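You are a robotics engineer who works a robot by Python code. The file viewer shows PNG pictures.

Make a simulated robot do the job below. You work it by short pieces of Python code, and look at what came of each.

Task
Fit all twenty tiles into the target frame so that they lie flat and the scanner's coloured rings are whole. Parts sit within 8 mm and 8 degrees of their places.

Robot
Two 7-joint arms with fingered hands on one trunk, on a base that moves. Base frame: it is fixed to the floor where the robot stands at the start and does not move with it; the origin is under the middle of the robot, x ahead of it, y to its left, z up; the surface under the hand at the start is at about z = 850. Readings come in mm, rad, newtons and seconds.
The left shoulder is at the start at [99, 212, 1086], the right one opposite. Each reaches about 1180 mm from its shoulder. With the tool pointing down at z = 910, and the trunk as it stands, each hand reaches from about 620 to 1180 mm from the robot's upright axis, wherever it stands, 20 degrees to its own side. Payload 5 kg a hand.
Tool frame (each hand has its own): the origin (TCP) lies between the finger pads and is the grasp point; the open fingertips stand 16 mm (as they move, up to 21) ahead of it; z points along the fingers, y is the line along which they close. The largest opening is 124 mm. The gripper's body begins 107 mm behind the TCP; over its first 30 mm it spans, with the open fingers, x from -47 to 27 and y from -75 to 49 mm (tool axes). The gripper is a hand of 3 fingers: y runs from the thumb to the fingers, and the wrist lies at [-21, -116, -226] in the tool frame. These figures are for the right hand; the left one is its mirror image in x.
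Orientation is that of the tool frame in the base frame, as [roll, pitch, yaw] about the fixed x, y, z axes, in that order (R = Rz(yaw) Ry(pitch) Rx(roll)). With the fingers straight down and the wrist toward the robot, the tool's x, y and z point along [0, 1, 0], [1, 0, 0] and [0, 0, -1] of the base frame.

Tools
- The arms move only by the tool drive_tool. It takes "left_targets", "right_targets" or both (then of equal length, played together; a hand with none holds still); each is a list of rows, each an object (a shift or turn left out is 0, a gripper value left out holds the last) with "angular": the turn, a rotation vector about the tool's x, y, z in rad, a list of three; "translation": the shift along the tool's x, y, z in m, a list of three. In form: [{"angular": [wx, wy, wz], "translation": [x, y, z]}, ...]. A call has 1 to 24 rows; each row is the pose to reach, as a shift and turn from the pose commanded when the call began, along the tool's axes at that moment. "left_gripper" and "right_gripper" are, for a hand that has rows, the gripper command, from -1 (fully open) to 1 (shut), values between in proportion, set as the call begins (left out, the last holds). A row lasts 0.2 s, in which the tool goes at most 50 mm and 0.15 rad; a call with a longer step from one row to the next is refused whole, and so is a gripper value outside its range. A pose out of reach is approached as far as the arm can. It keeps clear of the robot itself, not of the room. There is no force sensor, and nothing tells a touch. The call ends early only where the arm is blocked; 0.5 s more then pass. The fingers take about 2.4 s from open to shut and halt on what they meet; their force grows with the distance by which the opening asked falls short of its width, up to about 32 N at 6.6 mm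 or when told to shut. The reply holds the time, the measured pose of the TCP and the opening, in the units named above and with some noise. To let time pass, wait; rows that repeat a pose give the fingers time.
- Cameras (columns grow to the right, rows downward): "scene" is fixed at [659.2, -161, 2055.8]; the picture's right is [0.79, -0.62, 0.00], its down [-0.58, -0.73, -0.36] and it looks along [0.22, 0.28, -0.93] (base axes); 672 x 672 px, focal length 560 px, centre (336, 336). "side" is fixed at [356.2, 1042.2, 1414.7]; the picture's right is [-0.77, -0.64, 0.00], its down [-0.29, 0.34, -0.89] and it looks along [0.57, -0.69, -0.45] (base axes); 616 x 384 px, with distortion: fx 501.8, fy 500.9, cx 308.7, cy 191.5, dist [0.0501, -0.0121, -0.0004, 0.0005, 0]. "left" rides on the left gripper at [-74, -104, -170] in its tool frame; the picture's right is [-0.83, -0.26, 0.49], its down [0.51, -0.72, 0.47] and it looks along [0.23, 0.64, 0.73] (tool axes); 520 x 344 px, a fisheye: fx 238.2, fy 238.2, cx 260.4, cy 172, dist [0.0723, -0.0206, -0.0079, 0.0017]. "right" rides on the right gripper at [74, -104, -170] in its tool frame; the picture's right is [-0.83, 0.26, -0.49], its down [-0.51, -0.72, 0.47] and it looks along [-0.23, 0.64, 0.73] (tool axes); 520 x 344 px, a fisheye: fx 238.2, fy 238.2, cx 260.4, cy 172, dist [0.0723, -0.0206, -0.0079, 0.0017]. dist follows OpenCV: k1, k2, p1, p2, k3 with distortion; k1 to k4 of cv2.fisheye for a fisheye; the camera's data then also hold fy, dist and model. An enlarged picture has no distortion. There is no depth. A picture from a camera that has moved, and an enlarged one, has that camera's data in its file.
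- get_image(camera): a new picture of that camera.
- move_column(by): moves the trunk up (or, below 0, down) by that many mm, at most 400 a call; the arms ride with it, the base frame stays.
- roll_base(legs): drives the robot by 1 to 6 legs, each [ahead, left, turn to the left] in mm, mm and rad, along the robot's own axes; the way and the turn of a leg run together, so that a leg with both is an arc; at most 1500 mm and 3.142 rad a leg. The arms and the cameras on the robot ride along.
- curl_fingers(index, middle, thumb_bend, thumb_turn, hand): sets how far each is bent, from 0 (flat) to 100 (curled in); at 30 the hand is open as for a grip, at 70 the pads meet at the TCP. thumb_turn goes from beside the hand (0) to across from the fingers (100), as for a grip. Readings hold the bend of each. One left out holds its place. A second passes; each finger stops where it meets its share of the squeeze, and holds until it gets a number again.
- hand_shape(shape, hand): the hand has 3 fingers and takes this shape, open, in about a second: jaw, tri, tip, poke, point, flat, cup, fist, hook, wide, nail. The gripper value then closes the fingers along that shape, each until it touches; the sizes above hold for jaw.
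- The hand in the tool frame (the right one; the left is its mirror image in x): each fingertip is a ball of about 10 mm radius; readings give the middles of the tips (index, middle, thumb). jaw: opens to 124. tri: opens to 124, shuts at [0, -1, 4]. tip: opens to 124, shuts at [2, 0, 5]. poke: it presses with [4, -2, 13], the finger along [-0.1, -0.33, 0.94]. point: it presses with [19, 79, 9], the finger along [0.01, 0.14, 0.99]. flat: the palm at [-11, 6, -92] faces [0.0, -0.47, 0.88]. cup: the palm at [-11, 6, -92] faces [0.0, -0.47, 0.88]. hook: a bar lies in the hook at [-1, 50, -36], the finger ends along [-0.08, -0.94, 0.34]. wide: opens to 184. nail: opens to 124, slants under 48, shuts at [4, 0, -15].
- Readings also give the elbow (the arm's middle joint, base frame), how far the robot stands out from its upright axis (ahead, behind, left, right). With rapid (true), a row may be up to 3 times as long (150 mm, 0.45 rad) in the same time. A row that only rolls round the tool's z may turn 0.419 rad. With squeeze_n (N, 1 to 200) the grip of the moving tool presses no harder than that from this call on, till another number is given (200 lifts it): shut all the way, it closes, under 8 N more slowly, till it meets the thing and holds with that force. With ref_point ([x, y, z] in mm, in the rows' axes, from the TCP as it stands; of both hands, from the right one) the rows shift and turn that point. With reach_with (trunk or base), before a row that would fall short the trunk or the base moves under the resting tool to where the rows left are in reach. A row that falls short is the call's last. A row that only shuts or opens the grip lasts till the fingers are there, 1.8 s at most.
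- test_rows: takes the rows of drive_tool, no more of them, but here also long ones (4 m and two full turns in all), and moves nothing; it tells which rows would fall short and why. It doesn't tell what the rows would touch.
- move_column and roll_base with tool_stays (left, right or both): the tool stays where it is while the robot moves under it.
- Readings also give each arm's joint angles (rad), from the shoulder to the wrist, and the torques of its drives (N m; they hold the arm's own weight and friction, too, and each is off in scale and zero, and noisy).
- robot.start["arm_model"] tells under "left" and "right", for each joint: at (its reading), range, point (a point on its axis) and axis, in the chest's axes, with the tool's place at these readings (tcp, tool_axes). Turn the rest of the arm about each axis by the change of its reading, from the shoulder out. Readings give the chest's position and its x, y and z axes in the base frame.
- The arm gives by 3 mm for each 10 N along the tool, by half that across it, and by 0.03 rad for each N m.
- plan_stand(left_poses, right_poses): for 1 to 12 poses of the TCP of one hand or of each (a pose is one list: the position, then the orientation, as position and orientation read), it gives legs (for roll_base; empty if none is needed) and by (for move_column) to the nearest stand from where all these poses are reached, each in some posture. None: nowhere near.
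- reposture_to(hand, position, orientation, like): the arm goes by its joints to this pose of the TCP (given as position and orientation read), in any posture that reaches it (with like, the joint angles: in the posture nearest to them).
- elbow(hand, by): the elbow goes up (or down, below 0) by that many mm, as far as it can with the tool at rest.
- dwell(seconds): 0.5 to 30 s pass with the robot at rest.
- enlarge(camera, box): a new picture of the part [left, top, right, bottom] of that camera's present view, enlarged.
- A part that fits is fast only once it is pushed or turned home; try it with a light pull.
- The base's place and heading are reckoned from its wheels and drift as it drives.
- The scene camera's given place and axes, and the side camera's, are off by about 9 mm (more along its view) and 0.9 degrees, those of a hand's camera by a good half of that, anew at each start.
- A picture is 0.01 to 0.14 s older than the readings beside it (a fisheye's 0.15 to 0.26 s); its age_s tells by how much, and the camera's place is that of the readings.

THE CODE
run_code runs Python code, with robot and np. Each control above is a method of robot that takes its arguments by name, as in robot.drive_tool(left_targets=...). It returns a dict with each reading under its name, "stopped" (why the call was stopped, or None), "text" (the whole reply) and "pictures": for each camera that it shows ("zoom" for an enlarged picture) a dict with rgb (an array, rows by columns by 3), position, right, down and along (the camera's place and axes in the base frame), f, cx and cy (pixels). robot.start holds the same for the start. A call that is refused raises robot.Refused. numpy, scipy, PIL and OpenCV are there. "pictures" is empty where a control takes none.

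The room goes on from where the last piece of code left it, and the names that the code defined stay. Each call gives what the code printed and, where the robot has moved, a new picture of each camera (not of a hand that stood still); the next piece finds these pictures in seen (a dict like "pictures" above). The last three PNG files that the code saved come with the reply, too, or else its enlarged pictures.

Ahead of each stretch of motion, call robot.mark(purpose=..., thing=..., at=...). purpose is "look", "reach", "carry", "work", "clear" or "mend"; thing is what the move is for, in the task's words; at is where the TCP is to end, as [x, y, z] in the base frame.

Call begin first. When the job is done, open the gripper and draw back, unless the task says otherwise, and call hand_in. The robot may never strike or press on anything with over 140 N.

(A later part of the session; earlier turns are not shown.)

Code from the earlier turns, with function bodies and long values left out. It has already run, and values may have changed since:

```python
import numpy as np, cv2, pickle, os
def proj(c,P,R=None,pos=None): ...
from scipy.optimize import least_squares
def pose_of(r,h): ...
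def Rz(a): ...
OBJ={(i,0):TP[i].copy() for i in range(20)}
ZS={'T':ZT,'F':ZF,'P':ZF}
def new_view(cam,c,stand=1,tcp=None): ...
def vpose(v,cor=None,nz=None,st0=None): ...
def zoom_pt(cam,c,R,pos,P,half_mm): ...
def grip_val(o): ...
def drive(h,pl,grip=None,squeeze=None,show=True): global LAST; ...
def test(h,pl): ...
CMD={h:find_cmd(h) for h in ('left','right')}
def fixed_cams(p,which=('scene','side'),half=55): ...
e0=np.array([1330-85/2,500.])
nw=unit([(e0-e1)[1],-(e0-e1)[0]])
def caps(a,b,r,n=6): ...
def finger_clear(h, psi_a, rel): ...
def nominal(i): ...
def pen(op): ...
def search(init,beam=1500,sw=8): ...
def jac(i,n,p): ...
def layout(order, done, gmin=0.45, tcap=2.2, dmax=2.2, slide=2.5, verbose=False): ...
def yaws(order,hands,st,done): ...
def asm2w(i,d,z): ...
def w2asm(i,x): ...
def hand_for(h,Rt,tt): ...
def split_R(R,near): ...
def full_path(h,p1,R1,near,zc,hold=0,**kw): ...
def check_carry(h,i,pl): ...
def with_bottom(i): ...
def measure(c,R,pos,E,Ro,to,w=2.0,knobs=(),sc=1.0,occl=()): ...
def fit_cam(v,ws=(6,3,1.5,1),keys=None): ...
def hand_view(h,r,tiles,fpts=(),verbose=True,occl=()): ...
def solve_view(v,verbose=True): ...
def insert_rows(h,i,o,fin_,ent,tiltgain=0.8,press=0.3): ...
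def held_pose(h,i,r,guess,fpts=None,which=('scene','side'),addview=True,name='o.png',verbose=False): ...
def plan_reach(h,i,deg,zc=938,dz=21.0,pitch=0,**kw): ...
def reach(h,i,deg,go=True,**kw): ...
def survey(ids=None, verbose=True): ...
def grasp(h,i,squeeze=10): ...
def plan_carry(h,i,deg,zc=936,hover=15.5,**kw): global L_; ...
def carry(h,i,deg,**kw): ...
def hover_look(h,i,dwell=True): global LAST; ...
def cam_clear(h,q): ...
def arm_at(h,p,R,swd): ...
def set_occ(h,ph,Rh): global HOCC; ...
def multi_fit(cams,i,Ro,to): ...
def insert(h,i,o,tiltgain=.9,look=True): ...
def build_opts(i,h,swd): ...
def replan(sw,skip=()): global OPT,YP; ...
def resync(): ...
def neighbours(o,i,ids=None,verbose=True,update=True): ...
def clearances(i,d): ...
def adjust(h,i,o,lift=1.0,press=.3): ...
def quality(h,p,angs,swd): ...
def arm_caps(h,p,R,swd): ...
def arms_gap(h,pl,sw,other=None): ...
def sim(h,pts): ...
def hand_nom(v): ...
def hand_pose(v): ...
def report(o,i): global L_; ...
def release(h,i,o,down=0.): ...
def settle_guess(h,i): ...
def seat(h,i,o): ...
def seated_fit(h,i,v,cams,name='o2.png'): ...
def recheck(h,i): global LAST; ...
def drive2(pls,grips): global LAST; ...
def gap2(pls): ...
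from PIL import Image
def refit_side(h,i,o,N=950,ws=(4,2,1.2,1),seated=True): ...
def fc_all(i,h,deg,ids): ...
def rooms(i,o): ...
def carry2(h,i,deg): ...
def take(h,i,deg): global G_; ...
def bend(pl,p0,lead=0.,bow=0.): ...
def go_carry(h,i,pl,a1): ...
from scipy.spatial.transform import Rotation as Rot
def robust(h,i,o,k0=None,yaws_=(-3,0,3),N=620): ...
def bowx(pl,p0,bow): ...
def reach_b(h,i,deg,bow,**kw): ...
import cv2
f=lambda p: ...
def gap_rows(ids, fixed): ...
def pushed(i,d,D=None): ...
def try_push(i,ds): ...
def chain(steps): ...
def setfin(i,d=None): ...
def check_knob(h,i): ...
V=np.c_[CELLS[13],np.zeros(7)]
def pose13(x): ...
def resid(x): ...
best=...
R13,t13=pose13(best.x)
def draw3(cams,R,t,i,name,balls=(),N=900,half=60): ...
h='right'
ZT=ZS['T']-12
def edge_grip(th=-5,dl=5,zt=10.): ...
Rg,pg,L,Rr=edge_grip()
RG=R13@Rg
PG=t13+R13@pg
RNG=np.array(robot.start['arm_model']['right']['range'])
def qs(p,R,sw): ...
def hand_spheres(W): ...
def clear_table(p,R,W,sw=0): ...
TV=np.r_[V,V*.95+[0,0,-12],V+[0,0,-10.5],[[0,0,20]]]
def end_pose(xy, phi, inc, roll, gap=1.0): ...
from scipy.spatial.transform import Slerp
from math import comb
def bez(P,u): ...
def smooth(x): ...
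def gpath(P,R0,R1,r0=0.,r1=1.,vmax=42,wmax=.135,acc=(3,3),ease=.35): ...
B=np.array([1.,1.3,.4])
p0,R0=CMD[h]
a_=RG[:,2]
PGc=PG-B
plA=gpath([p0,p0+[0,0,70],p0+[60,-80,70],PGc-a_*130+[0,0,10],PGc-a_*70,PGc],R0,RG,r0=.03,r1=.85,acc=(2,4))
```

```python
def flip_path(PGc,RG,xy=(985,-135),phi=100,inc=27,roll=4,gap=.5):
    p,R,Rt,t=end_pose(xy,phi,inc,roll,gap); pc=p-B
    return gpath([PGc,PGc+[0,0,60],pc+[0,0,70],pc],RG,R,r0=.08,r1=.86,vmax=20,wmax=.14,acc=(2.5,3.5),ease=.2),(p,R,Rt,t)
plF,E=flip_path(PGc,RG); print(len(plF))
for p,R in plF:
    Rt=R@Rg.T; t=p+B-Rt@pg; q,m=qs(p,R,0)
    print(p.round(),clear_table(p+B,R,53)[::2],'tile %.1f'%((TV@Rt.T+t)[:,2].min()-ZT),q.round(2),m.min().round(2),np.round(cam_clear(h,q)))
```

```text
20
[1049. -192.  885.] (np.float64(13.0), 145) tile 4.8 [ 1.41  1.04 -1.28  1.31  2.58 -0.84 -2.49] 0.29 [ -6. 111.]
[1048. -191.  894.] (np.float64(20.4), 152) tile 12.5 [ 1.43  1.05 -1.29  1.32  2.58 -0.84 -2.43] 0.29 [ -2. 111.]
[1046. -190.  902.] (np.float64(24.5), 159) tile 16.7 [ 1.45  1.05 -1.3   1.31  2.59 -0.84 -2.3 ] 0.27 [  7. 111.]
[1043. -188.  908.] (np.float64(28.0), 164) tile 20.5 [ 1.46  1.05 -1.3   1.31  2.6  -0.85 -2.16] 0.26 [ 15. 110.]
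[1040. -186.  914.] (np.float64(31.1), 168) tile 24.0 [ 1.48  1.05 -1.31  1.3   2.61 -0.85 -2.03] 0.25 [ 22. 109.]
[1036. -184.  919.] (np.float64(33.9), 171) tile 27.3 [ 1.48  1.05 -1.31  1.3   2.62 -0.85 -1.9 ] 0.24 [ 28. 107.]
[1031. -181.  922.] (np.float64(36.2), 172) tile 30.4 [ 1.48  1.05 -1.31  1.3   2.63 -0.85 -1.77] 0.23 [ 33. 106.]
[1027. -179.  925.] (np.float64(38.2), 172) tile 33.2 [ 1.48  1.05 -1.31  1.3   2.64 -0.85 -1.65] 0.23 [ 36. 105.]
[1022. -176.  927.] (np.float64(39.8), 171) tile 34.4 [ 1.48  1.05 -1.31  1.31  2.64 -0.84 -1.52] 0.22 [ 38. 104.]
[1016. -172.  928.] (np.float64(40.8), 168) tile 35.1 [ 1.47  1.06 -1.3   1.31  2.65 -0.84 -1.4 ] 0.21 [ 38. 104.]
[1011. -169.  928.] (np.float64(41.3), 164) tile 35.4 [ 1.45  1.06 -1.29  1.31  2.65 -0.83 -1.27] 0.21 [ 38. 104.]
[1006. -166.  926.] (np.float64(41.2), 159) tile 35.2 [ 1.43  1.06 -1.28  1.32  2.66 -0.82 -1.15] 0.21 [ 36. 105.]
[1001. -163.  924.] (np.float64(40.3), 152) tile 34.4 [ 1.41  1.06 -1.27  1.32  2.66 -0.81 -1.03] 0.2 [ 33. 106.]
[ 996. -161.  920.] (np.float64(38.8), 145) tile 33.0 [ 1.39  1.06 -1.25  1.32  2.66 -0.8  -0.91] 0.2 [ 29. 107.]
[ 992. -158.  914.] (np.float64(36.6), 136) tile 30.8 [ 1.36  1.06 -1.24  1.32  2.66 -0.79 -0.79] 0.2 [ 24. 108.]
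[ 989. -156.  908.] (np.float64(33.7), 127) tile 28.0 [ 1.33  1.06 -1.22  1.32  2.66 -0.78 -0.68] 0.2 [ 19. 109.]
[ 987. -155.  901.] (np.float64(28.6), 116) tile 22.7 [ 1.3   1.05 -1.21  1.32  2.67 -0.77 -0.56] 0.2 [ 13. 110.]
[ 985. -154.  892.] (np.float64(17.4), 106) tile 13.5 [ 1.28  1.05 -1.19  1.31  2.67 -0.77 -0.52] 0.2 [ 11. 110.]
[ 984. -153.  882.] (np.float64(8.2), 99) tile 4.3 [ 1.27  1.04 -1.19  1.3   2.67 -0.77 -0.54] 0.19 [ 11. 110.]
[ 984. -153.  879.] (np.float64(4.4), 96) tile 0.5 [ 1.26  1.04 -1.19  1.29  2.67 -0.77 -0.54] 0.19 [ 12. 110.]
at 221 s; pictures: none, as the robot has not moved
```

```python
robot.mark(purpose='mend',thing='tile that slipped and lies upside down',at=PGc.round().tolist())
print(grip_val(68))
drive('right',plA,grip=grip_val(68))
r=LAST=robot.dwell(seconds=.5)
ph,Rh=pose_of(r,'right'); tips=np.array(r['right_fingertips']); print(tips, r['right_opening'])
cams=fixed_cams(t13)
c=r['pictures']['right'] if 'right' in r['pictures'] else robot.get_image(camera='right')['pictures']['right']
v=new_view('right',c,1,np.array(r['right_position'],float)); Rc,pc=vpose(v); ph2,Rh2=hand_pose(v); print('hand',ph2-ph)
z=zoom_pt('right',c,Rc,pc,t13,75)
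draw3([(z,Rc,pc)]+cams,R13,t13,13,'m.png',balls=[ph2+Rh2@t for t in tips],N=640,half=65)
```

```text
-0.09677419354838701
right t 224.6 pos [1049.1 -192.7  879.7] err [ 0.2 -0.8 -0.5] [-2.4 -0.4  3.4] open 66.8 elbow [ 509. -434. 1121.] q [ 1.3   1.01 -1.1   1.29  2.45 -0.88 -2.44] chest z 1292.0
[[  7.7  44.1   4.7]
 [-15.2  44.7   5. ]
 [ -0.2 -45.    2.9]] 66.8
hand [1.59521989 2.38883553 0.12674552]
at 225 s; pictures: scene, right, side, m.png
```

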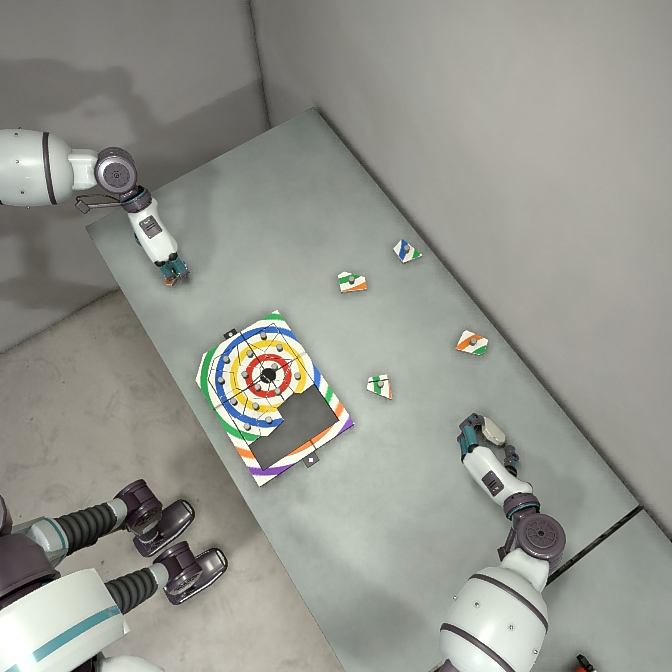

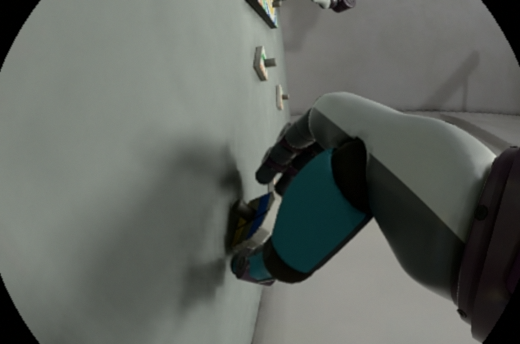

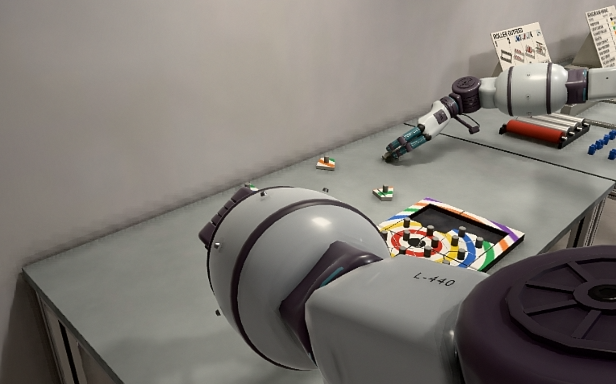

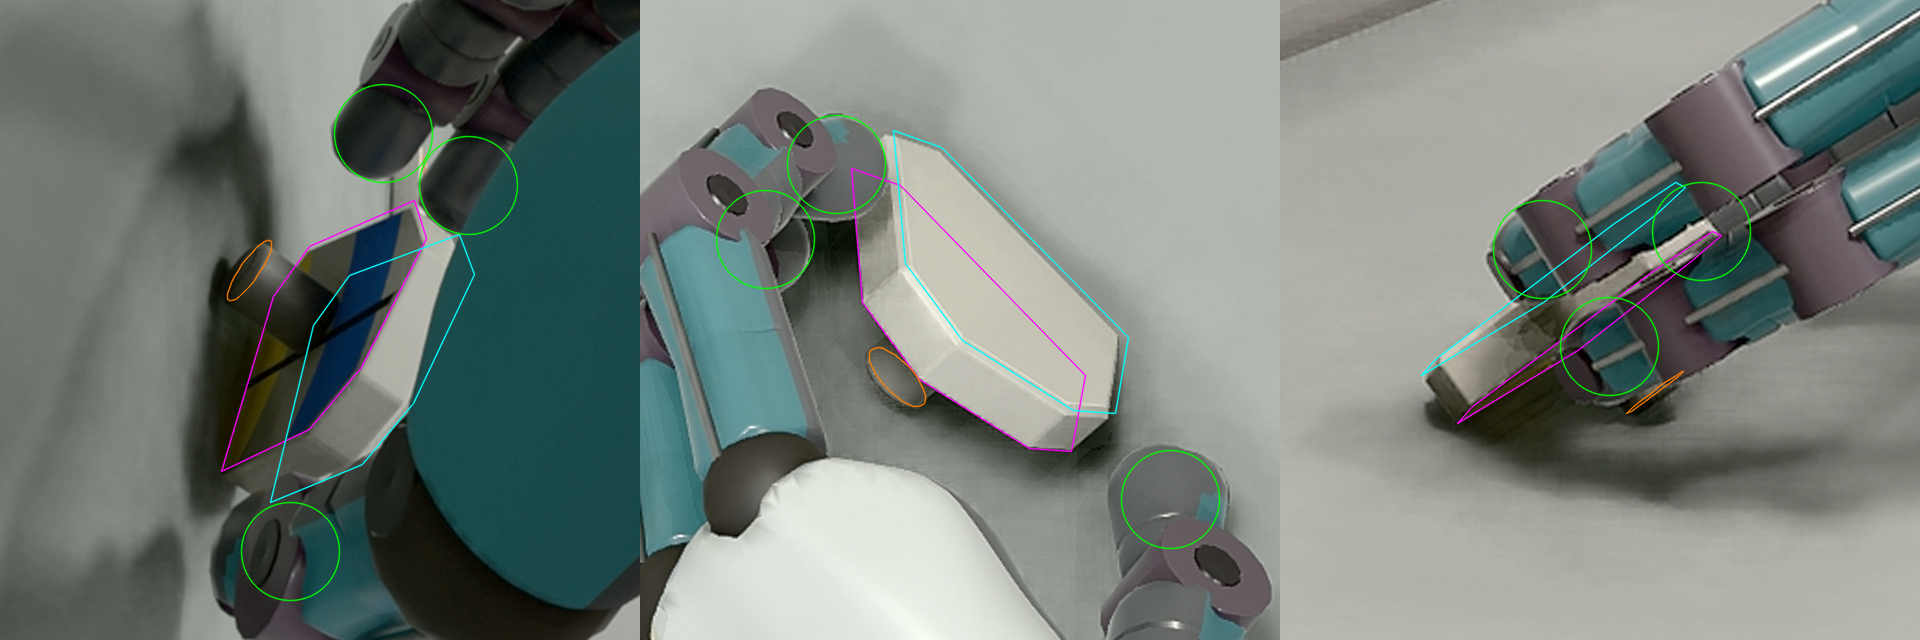

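```python
for nm,t in zip(('index','middle','thumb'),tips):
    w=ph2+Rh2@t; print(nm,((w-t13)@R13).round(1),'height %.1f'%(w[2]-ZT))
print('closing dir in tile',(Rh2[:,1]@R13).round(3),'approach',(Rh2[:,2]@R13).round(3),'x',(Rh2[:,0]@R13).round(3))
```

```text
index [ 39.4 -14.4   7.7] height 28.5
middle [ 41.1 -16.3 -15.1] height 45.5
thumb [-49.   -9.   -5.1] height 20.7
closing dir in tile [ 0.994 -0.089  0.057] approach [ 0.094  0.992 -0.087] x [-0.048  0.092  0.995]
at 225 s; pictures: none, as the robot has not moved
```

```python
p0,R0=CMD['right']
drive('right',[(p0+R0[:,2]*4,R0),(p0+R0[:,2]*6,R0)])
drive('right',[CMD['right']],grip=1,squeeze=10)
r=LAST=robot.dwell(seconds=.5)
def look13(r,R,t):
    global ph2,Rh2,tips,cams3
    tips=np.array(r['right_fingertips']); print(tips.tolist(), r['right_opening'],r['right_bend'])
    c=robot.get_image(camera='right')['pictures']['right']
    v=new_view('right',c,1,np.array(r['right_position'],float)); Rc,pc=vpose(v); ph2,Rh2=hand_pose(v)
    cams3=[(zoom_pt('right',c,Rc,pc,t,75),Rc,pc)]+fixed_cams(t)
    draw3(cams3,R,t,13,'m.png',balls=[ph2+Rh2@x for x in tips],N=640,half=65)
    for nm,x in zip(('index','middle','thumb'),tips):
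        w=ph2+Rh2@x; print(nm,((w-t)@R).round(1),'height %.1f'%(w[2]-ZT))
look13(r,R13,t13)
```

```text
right t 225.8 pos [1052.3 -189.1  876. ] err [-0.8  0.9 -0.3] [-2.4 -0.4  3.4] open 66.8 elbow [ 514. -432. 1118.] q [ 1.3   1.   -1.1   1.28  2.44 -0.88 -2.44] chest z 1291.9
right t 227.3 pos [1053.5 -189.7  875.3] err [ 0.4  0.3 -1. ] [-2.4 -0.4  1.4] open 45.5 elbow [ 514. -431. 1117.] q [ 1.3   1.   -1.1   1.28  2.44 -0.88 -2.44] chest z 1291.9
[[8.2, 25.2, 3.7], [-16.0, 32.9, 5.8], [1.1, -33.0, 3.1]] 43.9 [61.0, 54.0, 55.0, 100.0]
index [22.1 -9.1  5.9] height 23.4
middle [ 31.2  -9.9 -17.9] height 41.3
thumb [-35.5  -5.2  -4.5] height 19.4
at 228 s; pictures: scene, right, side, m.png
```

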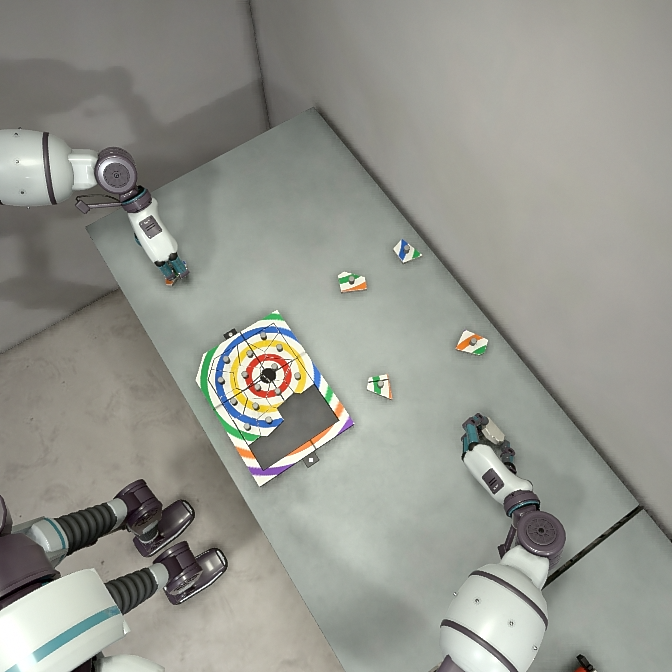

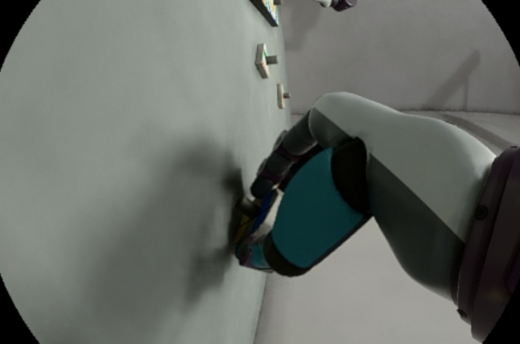

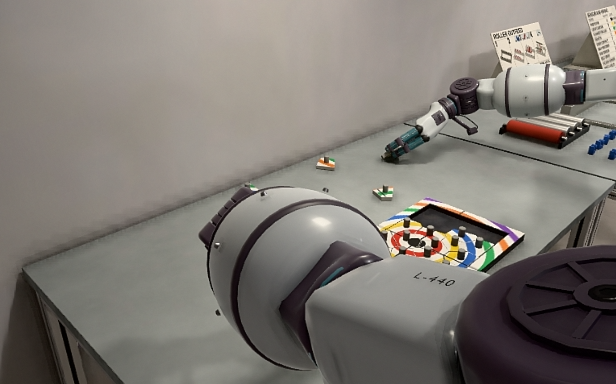

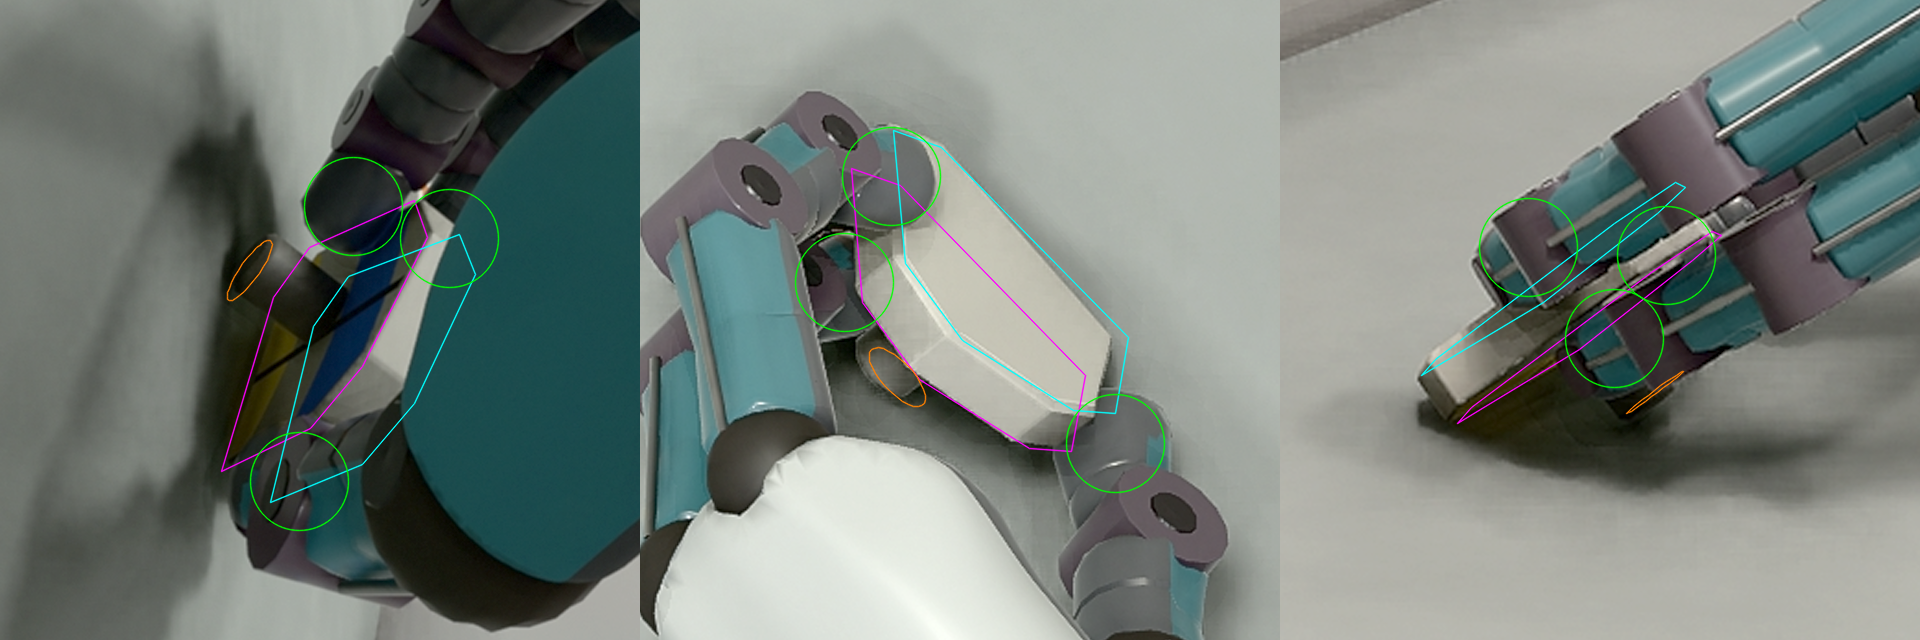

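```python
cams3=[cams3[0]]+fixed_cams(t13)
ims=[]
for z,Rc,pc in cams3:
    N=640;half=48
    c0=proj(z,t13[None]+[-5,5,8],Rc,pc)[0]; s=z['f']/np.linalg.norm(t13-pc)*half; A=np.array([[N/2/s,0,N/2-c0[0]*N/2/s],[0,N/2/s,N/2-c0[1]*N/2/s]])
    im=cv2.warpAffine(np.array(z['rgb']).astype(np.uint8),A,(N,N),flags=cv2.INTER_CUBIC); ims.append(((255*(im/255)**.55).astype(np.uint8),A))
Image.fromarray(np.hstack([x[0] for x in ims])).save('m.png')
t_=robot.test_rows(right_targets=[{"translation":[0,0,0]}]); print({k:t_[k] for k in t_ if k in ('right_fingertips','right_opening','right_bend','clock')})
g_=robot.get_image(camera='side'); print({k:g_[k] for k in g_ if k in ('right_fingertips','right_opening','right_bend','clock')})
```

```text
{}
{}
at 228 s; pictures: scene, side, m.png
```

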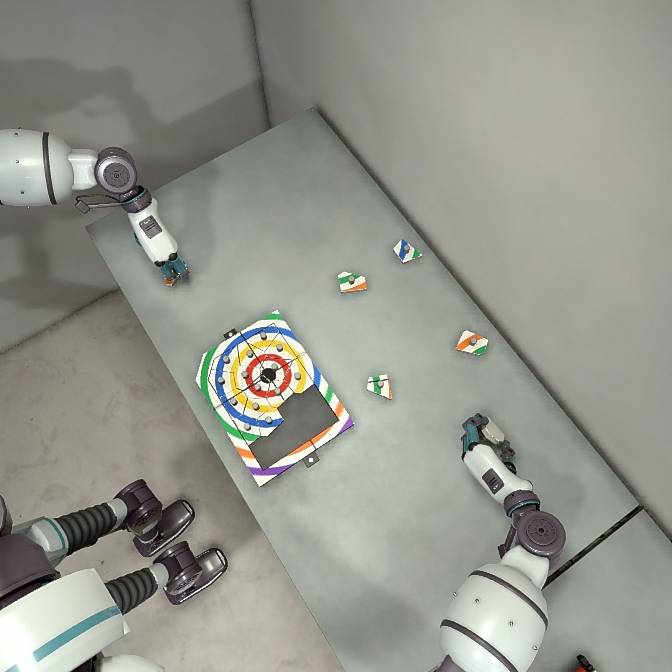

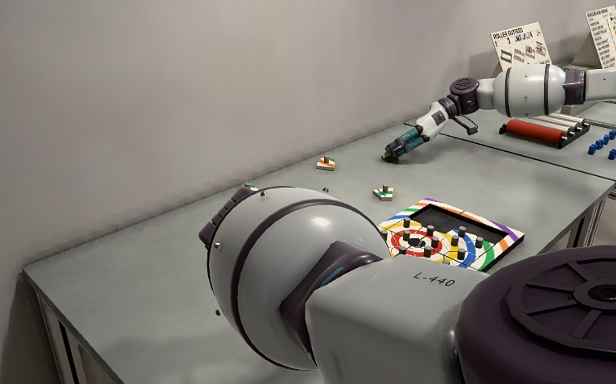

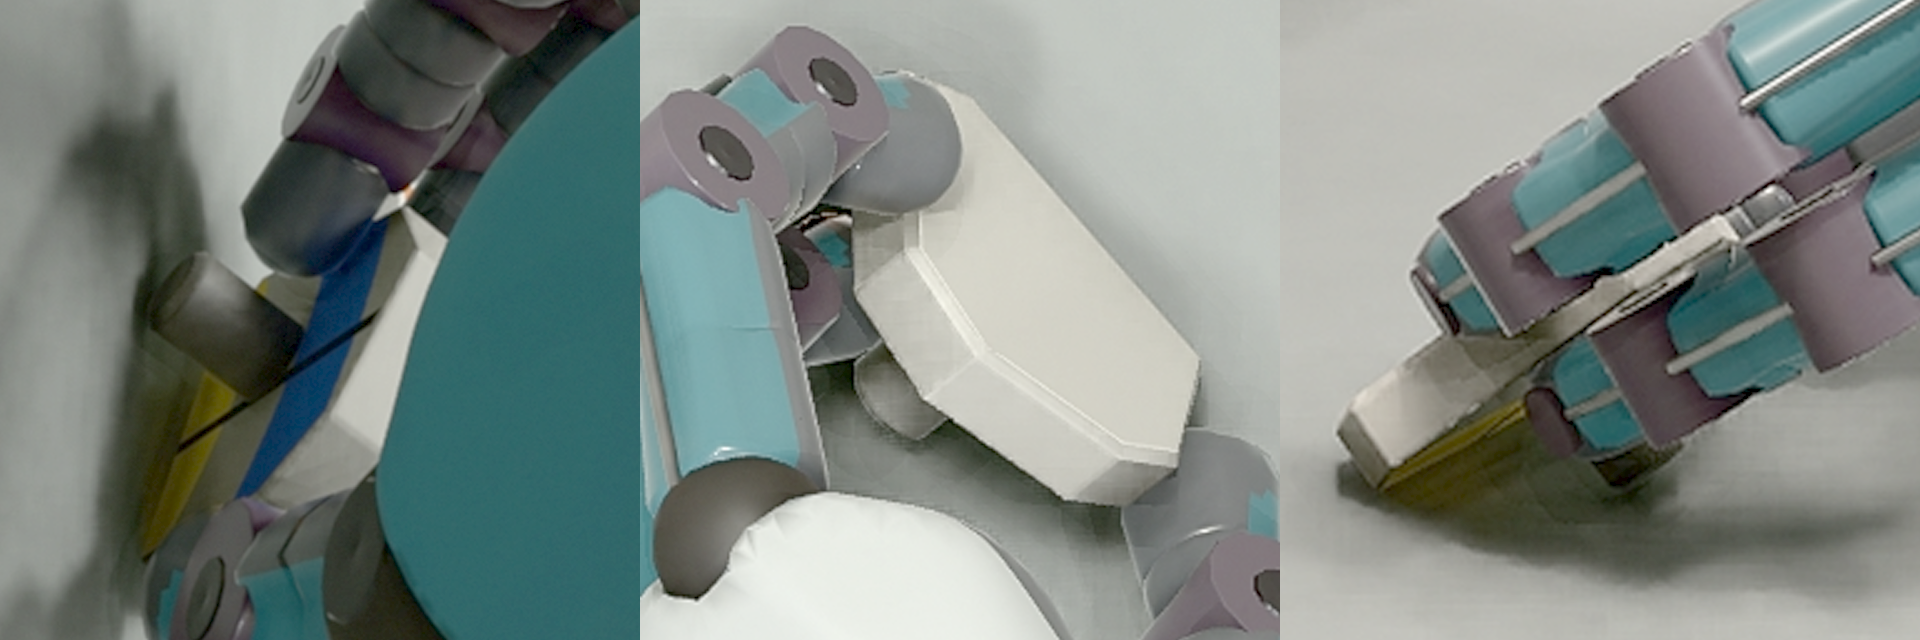

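```python
obs=[(1,5,(215,286)),(1,4,(287,402)),(1,3,(423,499)),(1,2,(479,506)),(2,6,(110,470)),(2,0,(101,490)),(0,4,(333,402))]
def resid2(x):
    R,t=pose13(x); out=[]
    for k,j,uv in obs:
        A=ims[k][1]; out+=list(proj(cams3[k][0],(R@V[j]+t)[None],cams3[k][1],cams3[k][2])[0]@A[:,:2].T+A[:,2]-np.array(uv))
    return np.array(out)
r_=least_squares(resid2,best.x,loss='soft_l1',f_scale=3); print(r_.fun.round())
R13b,t13b=pose13(r_.x); print('moved',(t13b-t13).round(1),np.degrees(Rot.from_matrix(R13b@R13.T).as_rotvec()).round(1),'lowest %.1f'%((TV@R13b.T+t13b)[:,2].min()-ZT))
draw3(cams3,R13b,t13b,13,'m.png',balls=[ph2+Rh2@x for x in tips],N=640,half=50)
for nm,x in zip(('index','middle','thumb'),tips): print(nm,((ph2+Rh2@x-t13b)@R13b).round(1))
Rg=R13b.T@Rh2; pg=(ph2-t13b)@R13b; B=ph2-CMD['right'][0]; print('B',B.round(1))
def hand_spheres(W):
    y=W/2+10; S=[]
    def cap(a,b,r,n=4): [S.append(np.r_[np.array(a)+(np.array(b)-a)*u,r]) for u in np.linspace(0,1,n)]
    for x in (9,-16.5):
        S.append(np.r_[x,y,5.5,10.]); cap([x*1.1,y+8,-10],[x*1.2,y+22,-42],13); cap([x*1.2,y+22,-42],[x*1.2,35,-95],17)
    S.append(np.r_[0,-y-1,3,11.5]); cap([0,-y-6,-14],[0,-y-22,-48],14); cap([0,-y-22,-48],[-8,-45,-105],22)
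    for x in (-47,27):
        for yy in (-75,49):
            for z in (-107,-137): S.append(np.r_[x,yy,z,2.])
    S.append(np.r_[74,-104,-170,28.]); S.append(np.r_[-21,-116,-226,62.]); cap([-10,-30,-150],[-21,-100,-210],50)
    return np.array(S)
for inc,roll in ((25,4),(27,4),(29,4),(27,7)):
    p,R,Rt,t=end_pose([985,-135],100,inc,roll,0); print(inc,roll,R[:,2].round(2),clear_table(p,R,46),clear_table(p,R,76),qs(p,R,-6)[1].min().round(2))
```

```text
[   1.    7.    0.    0.    3.    2.   -1.   -0.   -2.    0.  -12.    8.
   68. -153.]
moved [ 0.2  3.2 -1.6] [ 4.2  0.7 -2.4] lowest -3.8
index [ 19.1 -10.7   6.6]
middle [ 30.  -11.1 -16.4]
thumb [-37.6  -8.2  -8.4]
B [1.1 2.6 1.3]
25 4 [-0.15  0.86 -0.49] (np.float64(2.6), [-16.0, 33.0, 6.0], 75, 153) (np.float64(1.4), [0.0, -49.0, 3.0], 75, 149) 0.2
27 4 [-0.15  0.84 -0.52] (np.float64(3.9), [-16.0, 33.0, 6.0], 82, 154) (np.float64(2.8), [0.0, -49.0, 3.0], 82, 150) 0.24
29 4 [-0.15  0.82 -0.55] (np.float64(5.1), [-16.0, 33.0, 6.0], 90, 154) (np.float64(4.1), [0.0, -49.0, 3.0], 90, 150) 0.28
27 7 [-0.15  0.84 -0.52] (np.float64(2.9), [0.0, -34.0, 3.0], 77, 152) (np.float64(-0.5), [0.0, -49.0, 3.0], 77, 150) 0.2
at 228 s; pictures: m.png
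```

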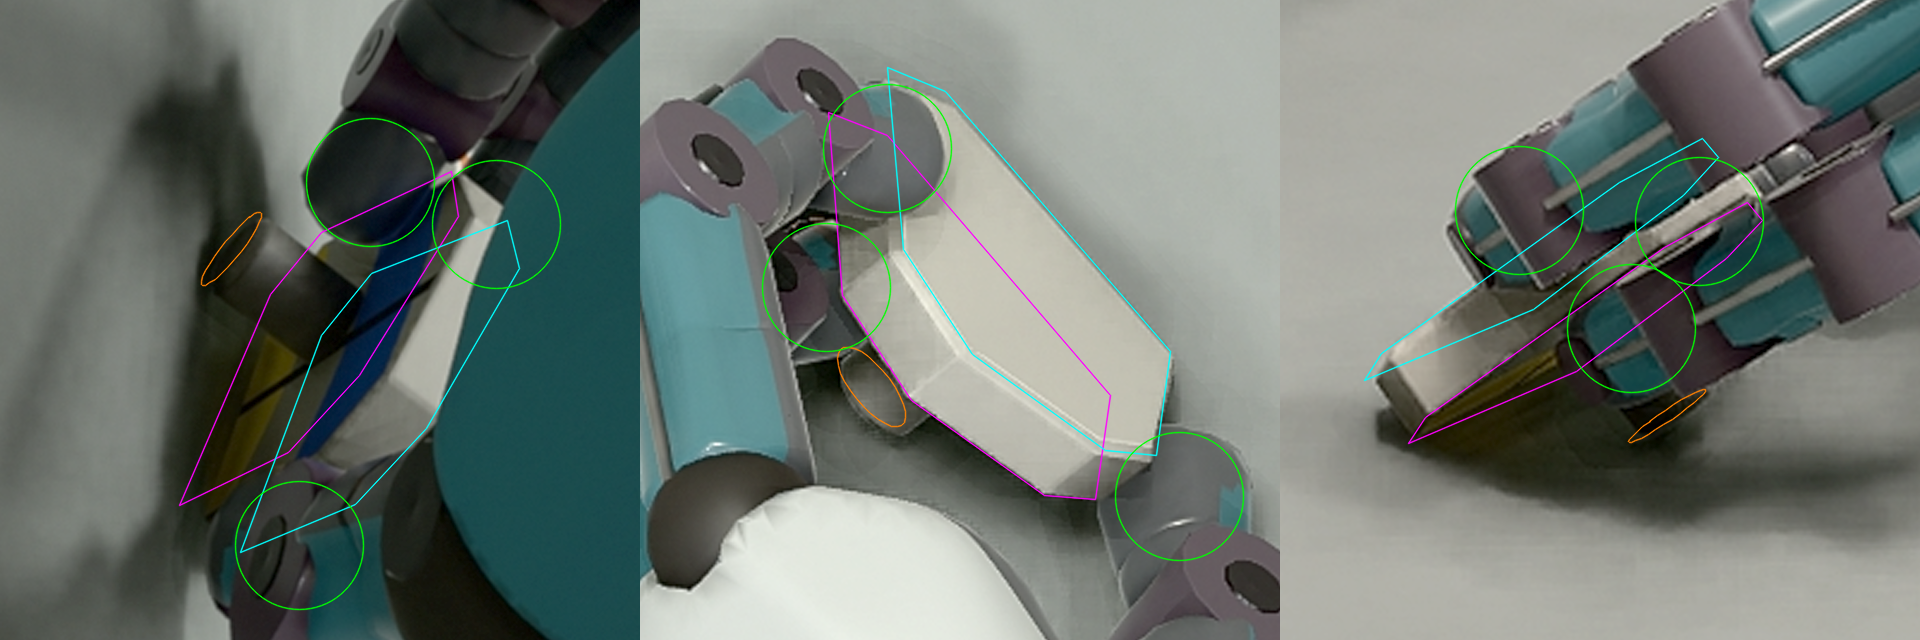

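```python
obs=[(1,5,(215,286)),(1,4,(287,402)),(1,3,(423,499)),(1,2,(479,506)),(2,6,(110,470)),(2,0,(101,490)),(0,3,(333,402))]
def resid3(x):
    R,t=pose13(x); return np.r_[resid2(x),3*((R@V[1]+t)[2]-ZT+.3)]
r_=least_squares(resid3,best.x,loss='soft_l1',f_scale=3); print(r_.fun.round())
R13b,t13b=pose13(r_.x); print('moved',(t13b-t13).round(1),np.degrees(Rot.from_matrix(R13b@R13.T).as_rotvec()).round(1),'lowest %.1f'%((TV@R13b.T+t13b)[:,2].min()-ZT))
draw3(cams3,R13b,t13b,13,'m.png',balls=[ph2+Rh2@x for x in tips],N=640,half=50)
for nm,x in zip(('index','middle','thumb'),tips): print(nm,((ph2+Rh2@x-t13b)@R13b).round(1))
Rg=R13b.T@Rh2; pg=(ph2-t13b)@R13b; B=np.array([1.1,2.3,.6])
for inc,roll in ((25,2),(27,2),(27,4),(29,3)):
    p,R,Rt,t=end_pose([985,-135],100,inc,roll,0); print(inc,roll,R[:,2].round(2),clear_table(p,R,46),clear_table(p,R,76),qs(p,R,-6)[1].min().round(2))
plF,E=flip_path(*CMD['right'],inc=27,roll=3,gap=.3); print(len(plF),test('right',plF))
print([ (clear_table(p+B,R,46)[0],round((TV@(R@Rg.T).T+p+B-R@Rg.T@pg)[:,2].min()-ZT)) for p,R in plF])
```

```text
[-1. -1. -3. -9.  2. -0.  1.  2.  4. -4. -1.  1. -2.  1. -0.]
moved [-0.7  2.8  0.9] [ 1.2  1.8 -3.5] lowest -0.4
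index [18.4 -9.   7.5]
middle [ 29.  -10.5 -15.6]
thumb [-38.2  -3.9  -6.7]
25 2 [-0.15  0.85 -0.51] (np.float64(2.4), [-16.0, 33.0, 6.0], 85, 157) (np.float64(4.5), [-16.0, 48.0, 6.0], 85, 151) 0.27
27 2 [-0.15  0.83 -0.54] (np.float64(3.6), [-16.0, 33.0, 6.0], 92, 157) (np.float64(5.7), [-16.0, 48.0, 6.0], 92, 151) 0.32
27 4 [-0.15  0.83 -0.54] (np.float64(4.1), [-16.0, 33.0, 6.0], 89, 156) (np.float64(3.9), [0.0, -49.0, 3.0], 89, 151) 0.28
29 3 [-0.14  0.81 -0.57] (np.float64(5.1), [-16.0, 33.0, 6.0], 98, 157) (np.float64(6.2), [0.0, -49.0, 3.0], 98, 151) 0.34
19 every row is in reach
[(np.float64(13.5), 4), (np.float64(21.6), 13), (np.float64(26.7), 18), (np.float64(31.0), 23), (np.float64(34.6), 27), (np.float64(37.6), 31), (np.float64(40.0), 34), (np.float64(41.8), 36), (np.float64(43.1), 38), (np.float64(43.6), 38), (np.float64(43.5), 38), (np.float64(42.6), 38), (np.float64(40.8), 37), (np.float64(38.0), 34), (np.float64(34.4), 31), (np.float64(29.4), 24), (np.float64(17.7), 14), (np.float64(8.1), 4), (np.float64(4.2), 0)]
at 228 s; pictures: scene, side, m.png
```

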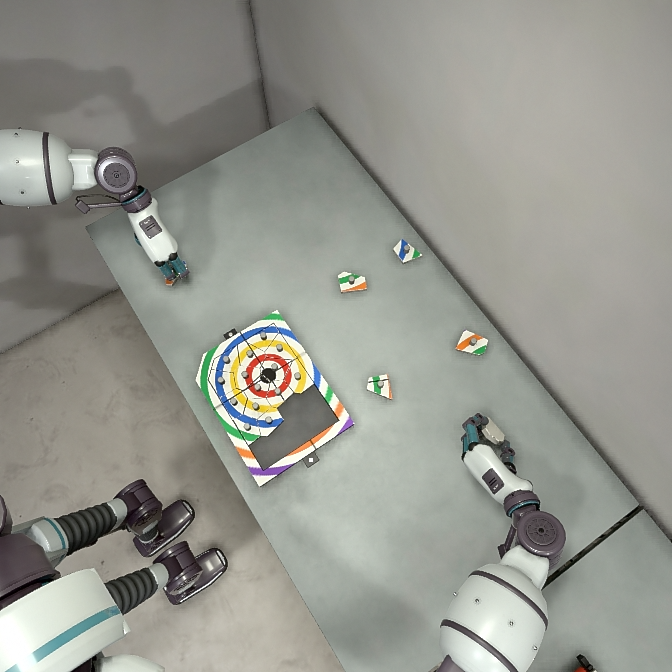

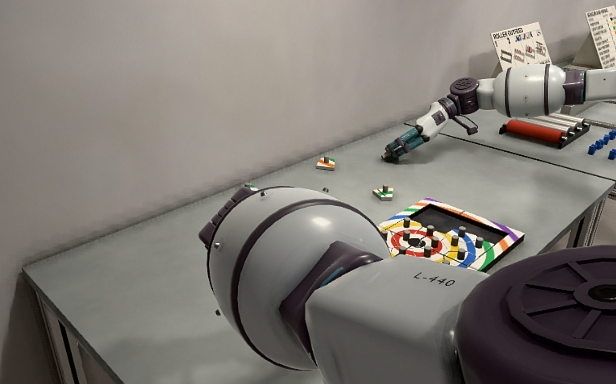

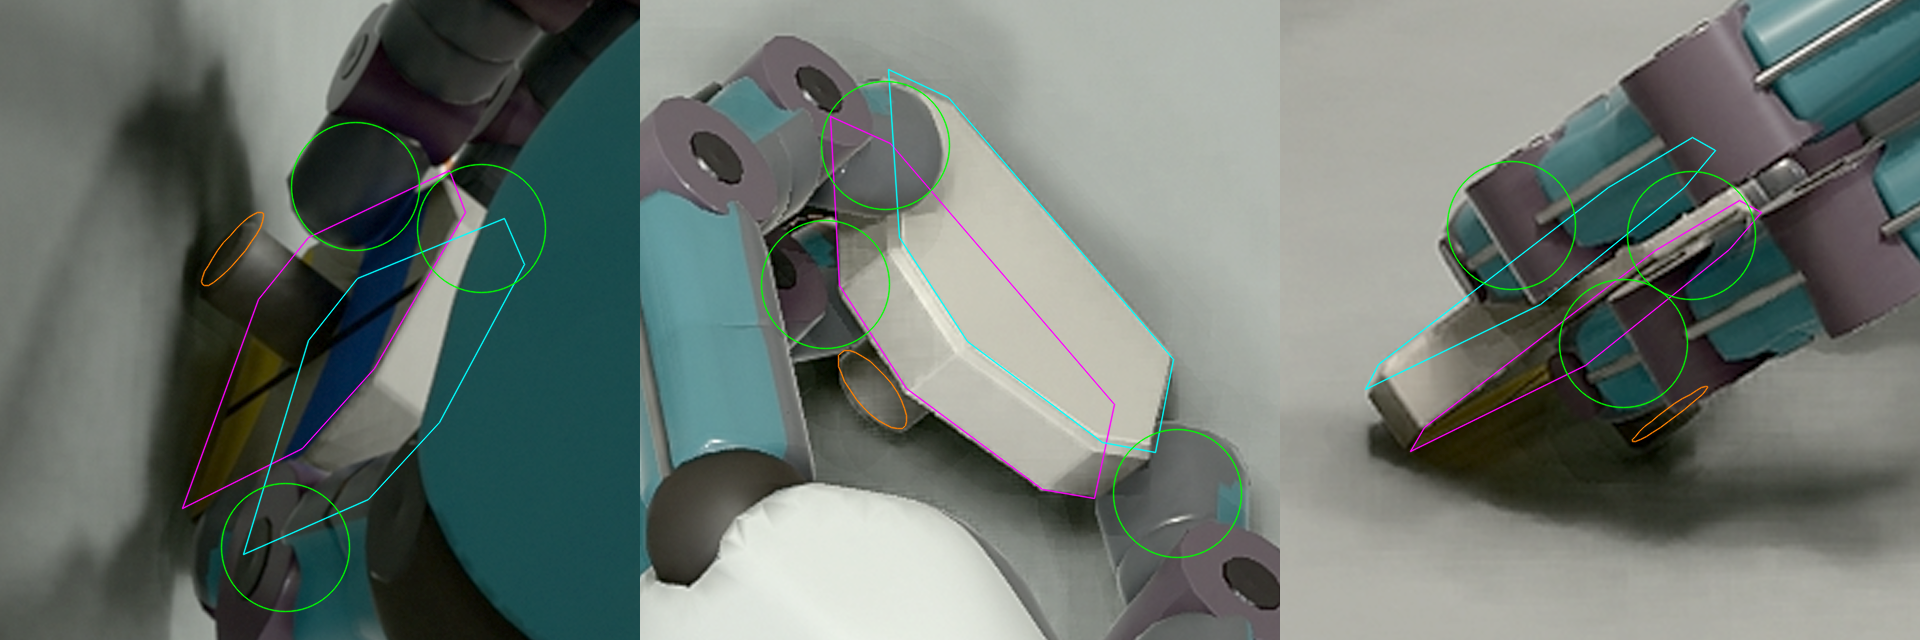

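```python
robot.mark(purpose='mend',thing='tile that slipped: turn it face up',at=plF[-1][0].round().tolist())
drive('right',plF)
r=LAST=robot.dwell(seconds=.5)
look13(r,E[2],E[3])
```

```text
right t 232.1 pos [ 981.9 -149.   875.3] err [0.2 0.7 0.3] [-0.3 -5.1 -3.8] open 43.3 elbow [ 484. -428. 1076.] q [ 1.1   0.98 -0.92  1.28  2.49 -0.83 -0.5 ] chest z 1291.8
[[8.2, 25.2, 3.7], [-16.0, 32.9, 5.8], [0.1, -32.5, 3.5]] 43.2 [61.0, 55.0, 55.0, 100.0]
index [ 18.6 -10.    6.8] height 34.2
middle [ 29.2 -11.6 -16.3] height 14.2
thumb [-37.4  -4.4  -8.5] height 18.6
at 233 s; pictures: scene, right, side, m.png
```

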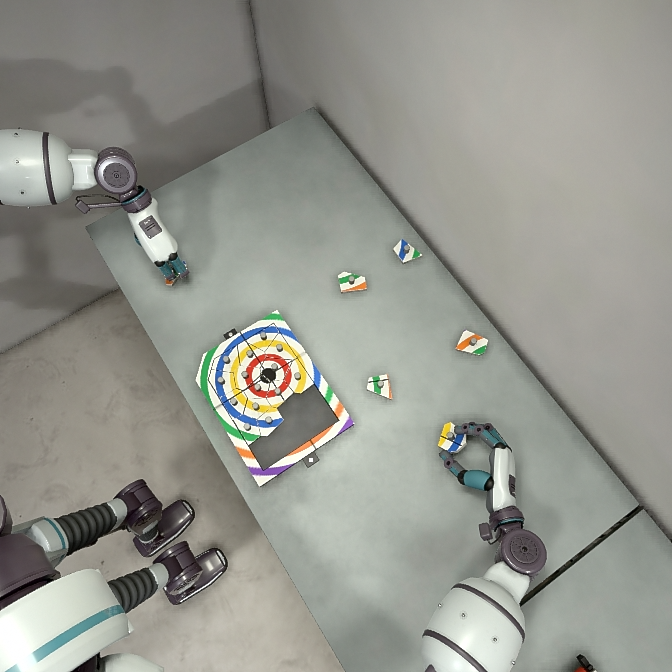

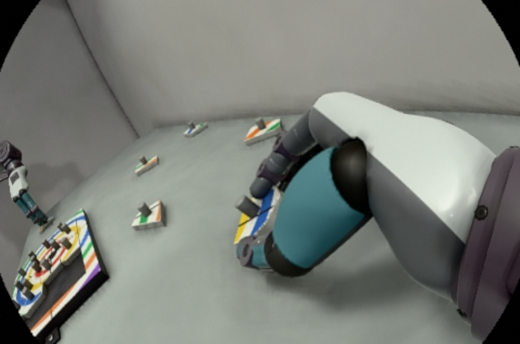

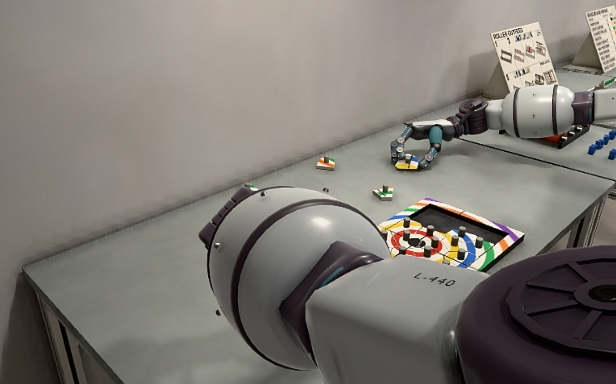

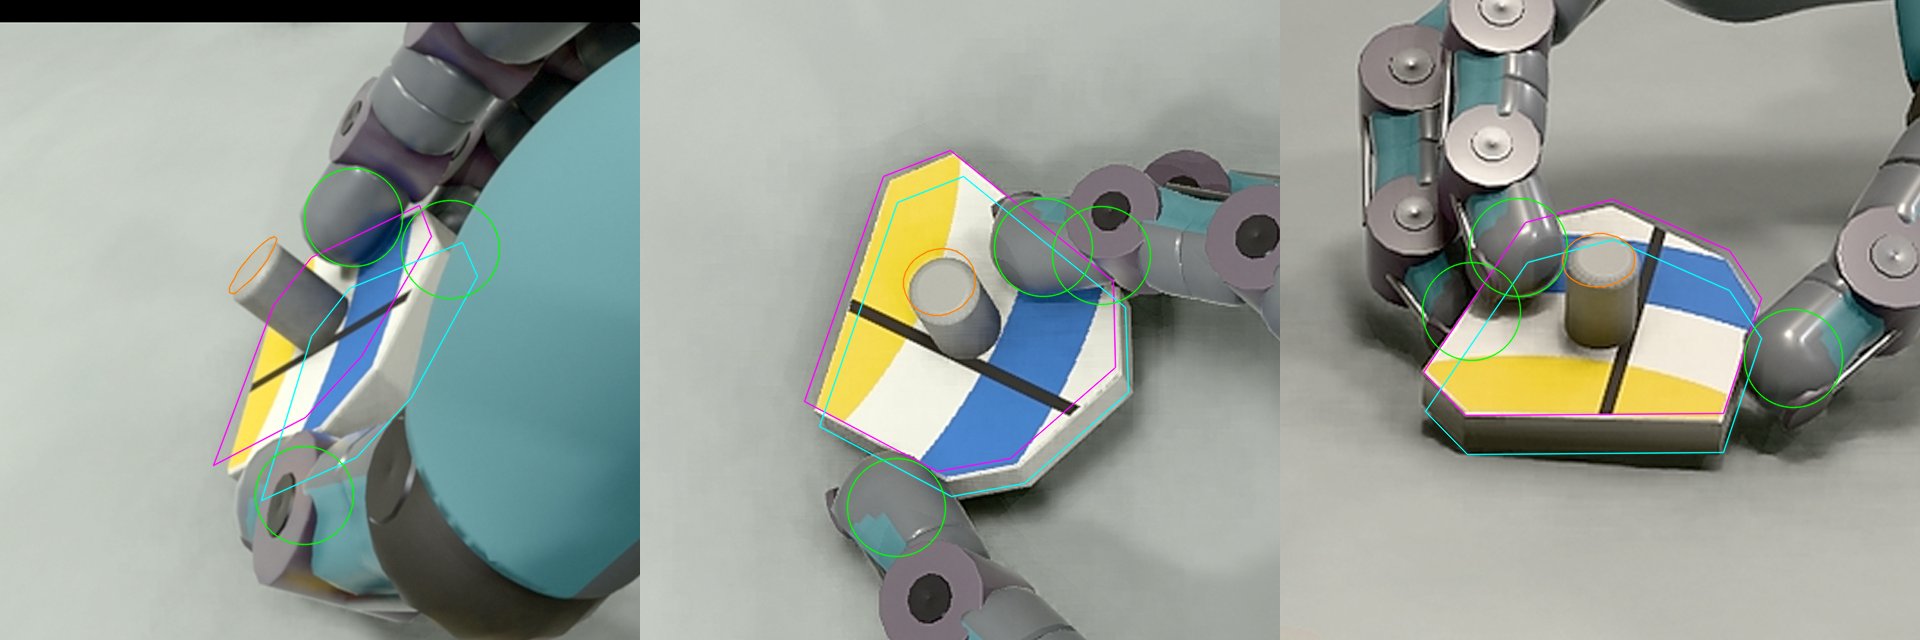

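```python
robot.mark(purpose='mend',thing='tile that slipped: let it settle face up',at=CMD['right'][0].round().tolist())
drive('right',[CMD['right']],grip=grip_val(80))
r=LAST=robot.dwell(seconds=.5)
yw=np.arctan2(E[2][1,0],E[2][0,0]); tg=np.r_[E[3][:2],ZS['T']]
look13(r,Rz(yw),tg); print(tg,np.degrees(yw))
```

```text
right t 234.2 pos [ 982.1 -149.1  875. ] err [0.4 0.6 0. ] [-0.2 -3.1 -2.3] open 77.5 elbow [ 484. -428. 1076.] q [ 1.1   0.98 -0.92  1.28  2.49 -0.83 -0.5 ] chest z 1291.8
[[8.6, 49.1, 5.3], [-16.5, 50.2, 4.8], [0.2, -51.5, 3.0]] 77.5 [44.0, 44.0, 46.0, 100.0]
index [42.4 -5.4 25.3] height 37.3
middle [ 46.1 -19.7   4.9] height 16.9
thumb [-56.2  -7.3   3.9] height 15.9
[ 985.         -135.          861.80177639] 18.115512941613808
at 235 s; pictures: scene, right, side, m.png
```

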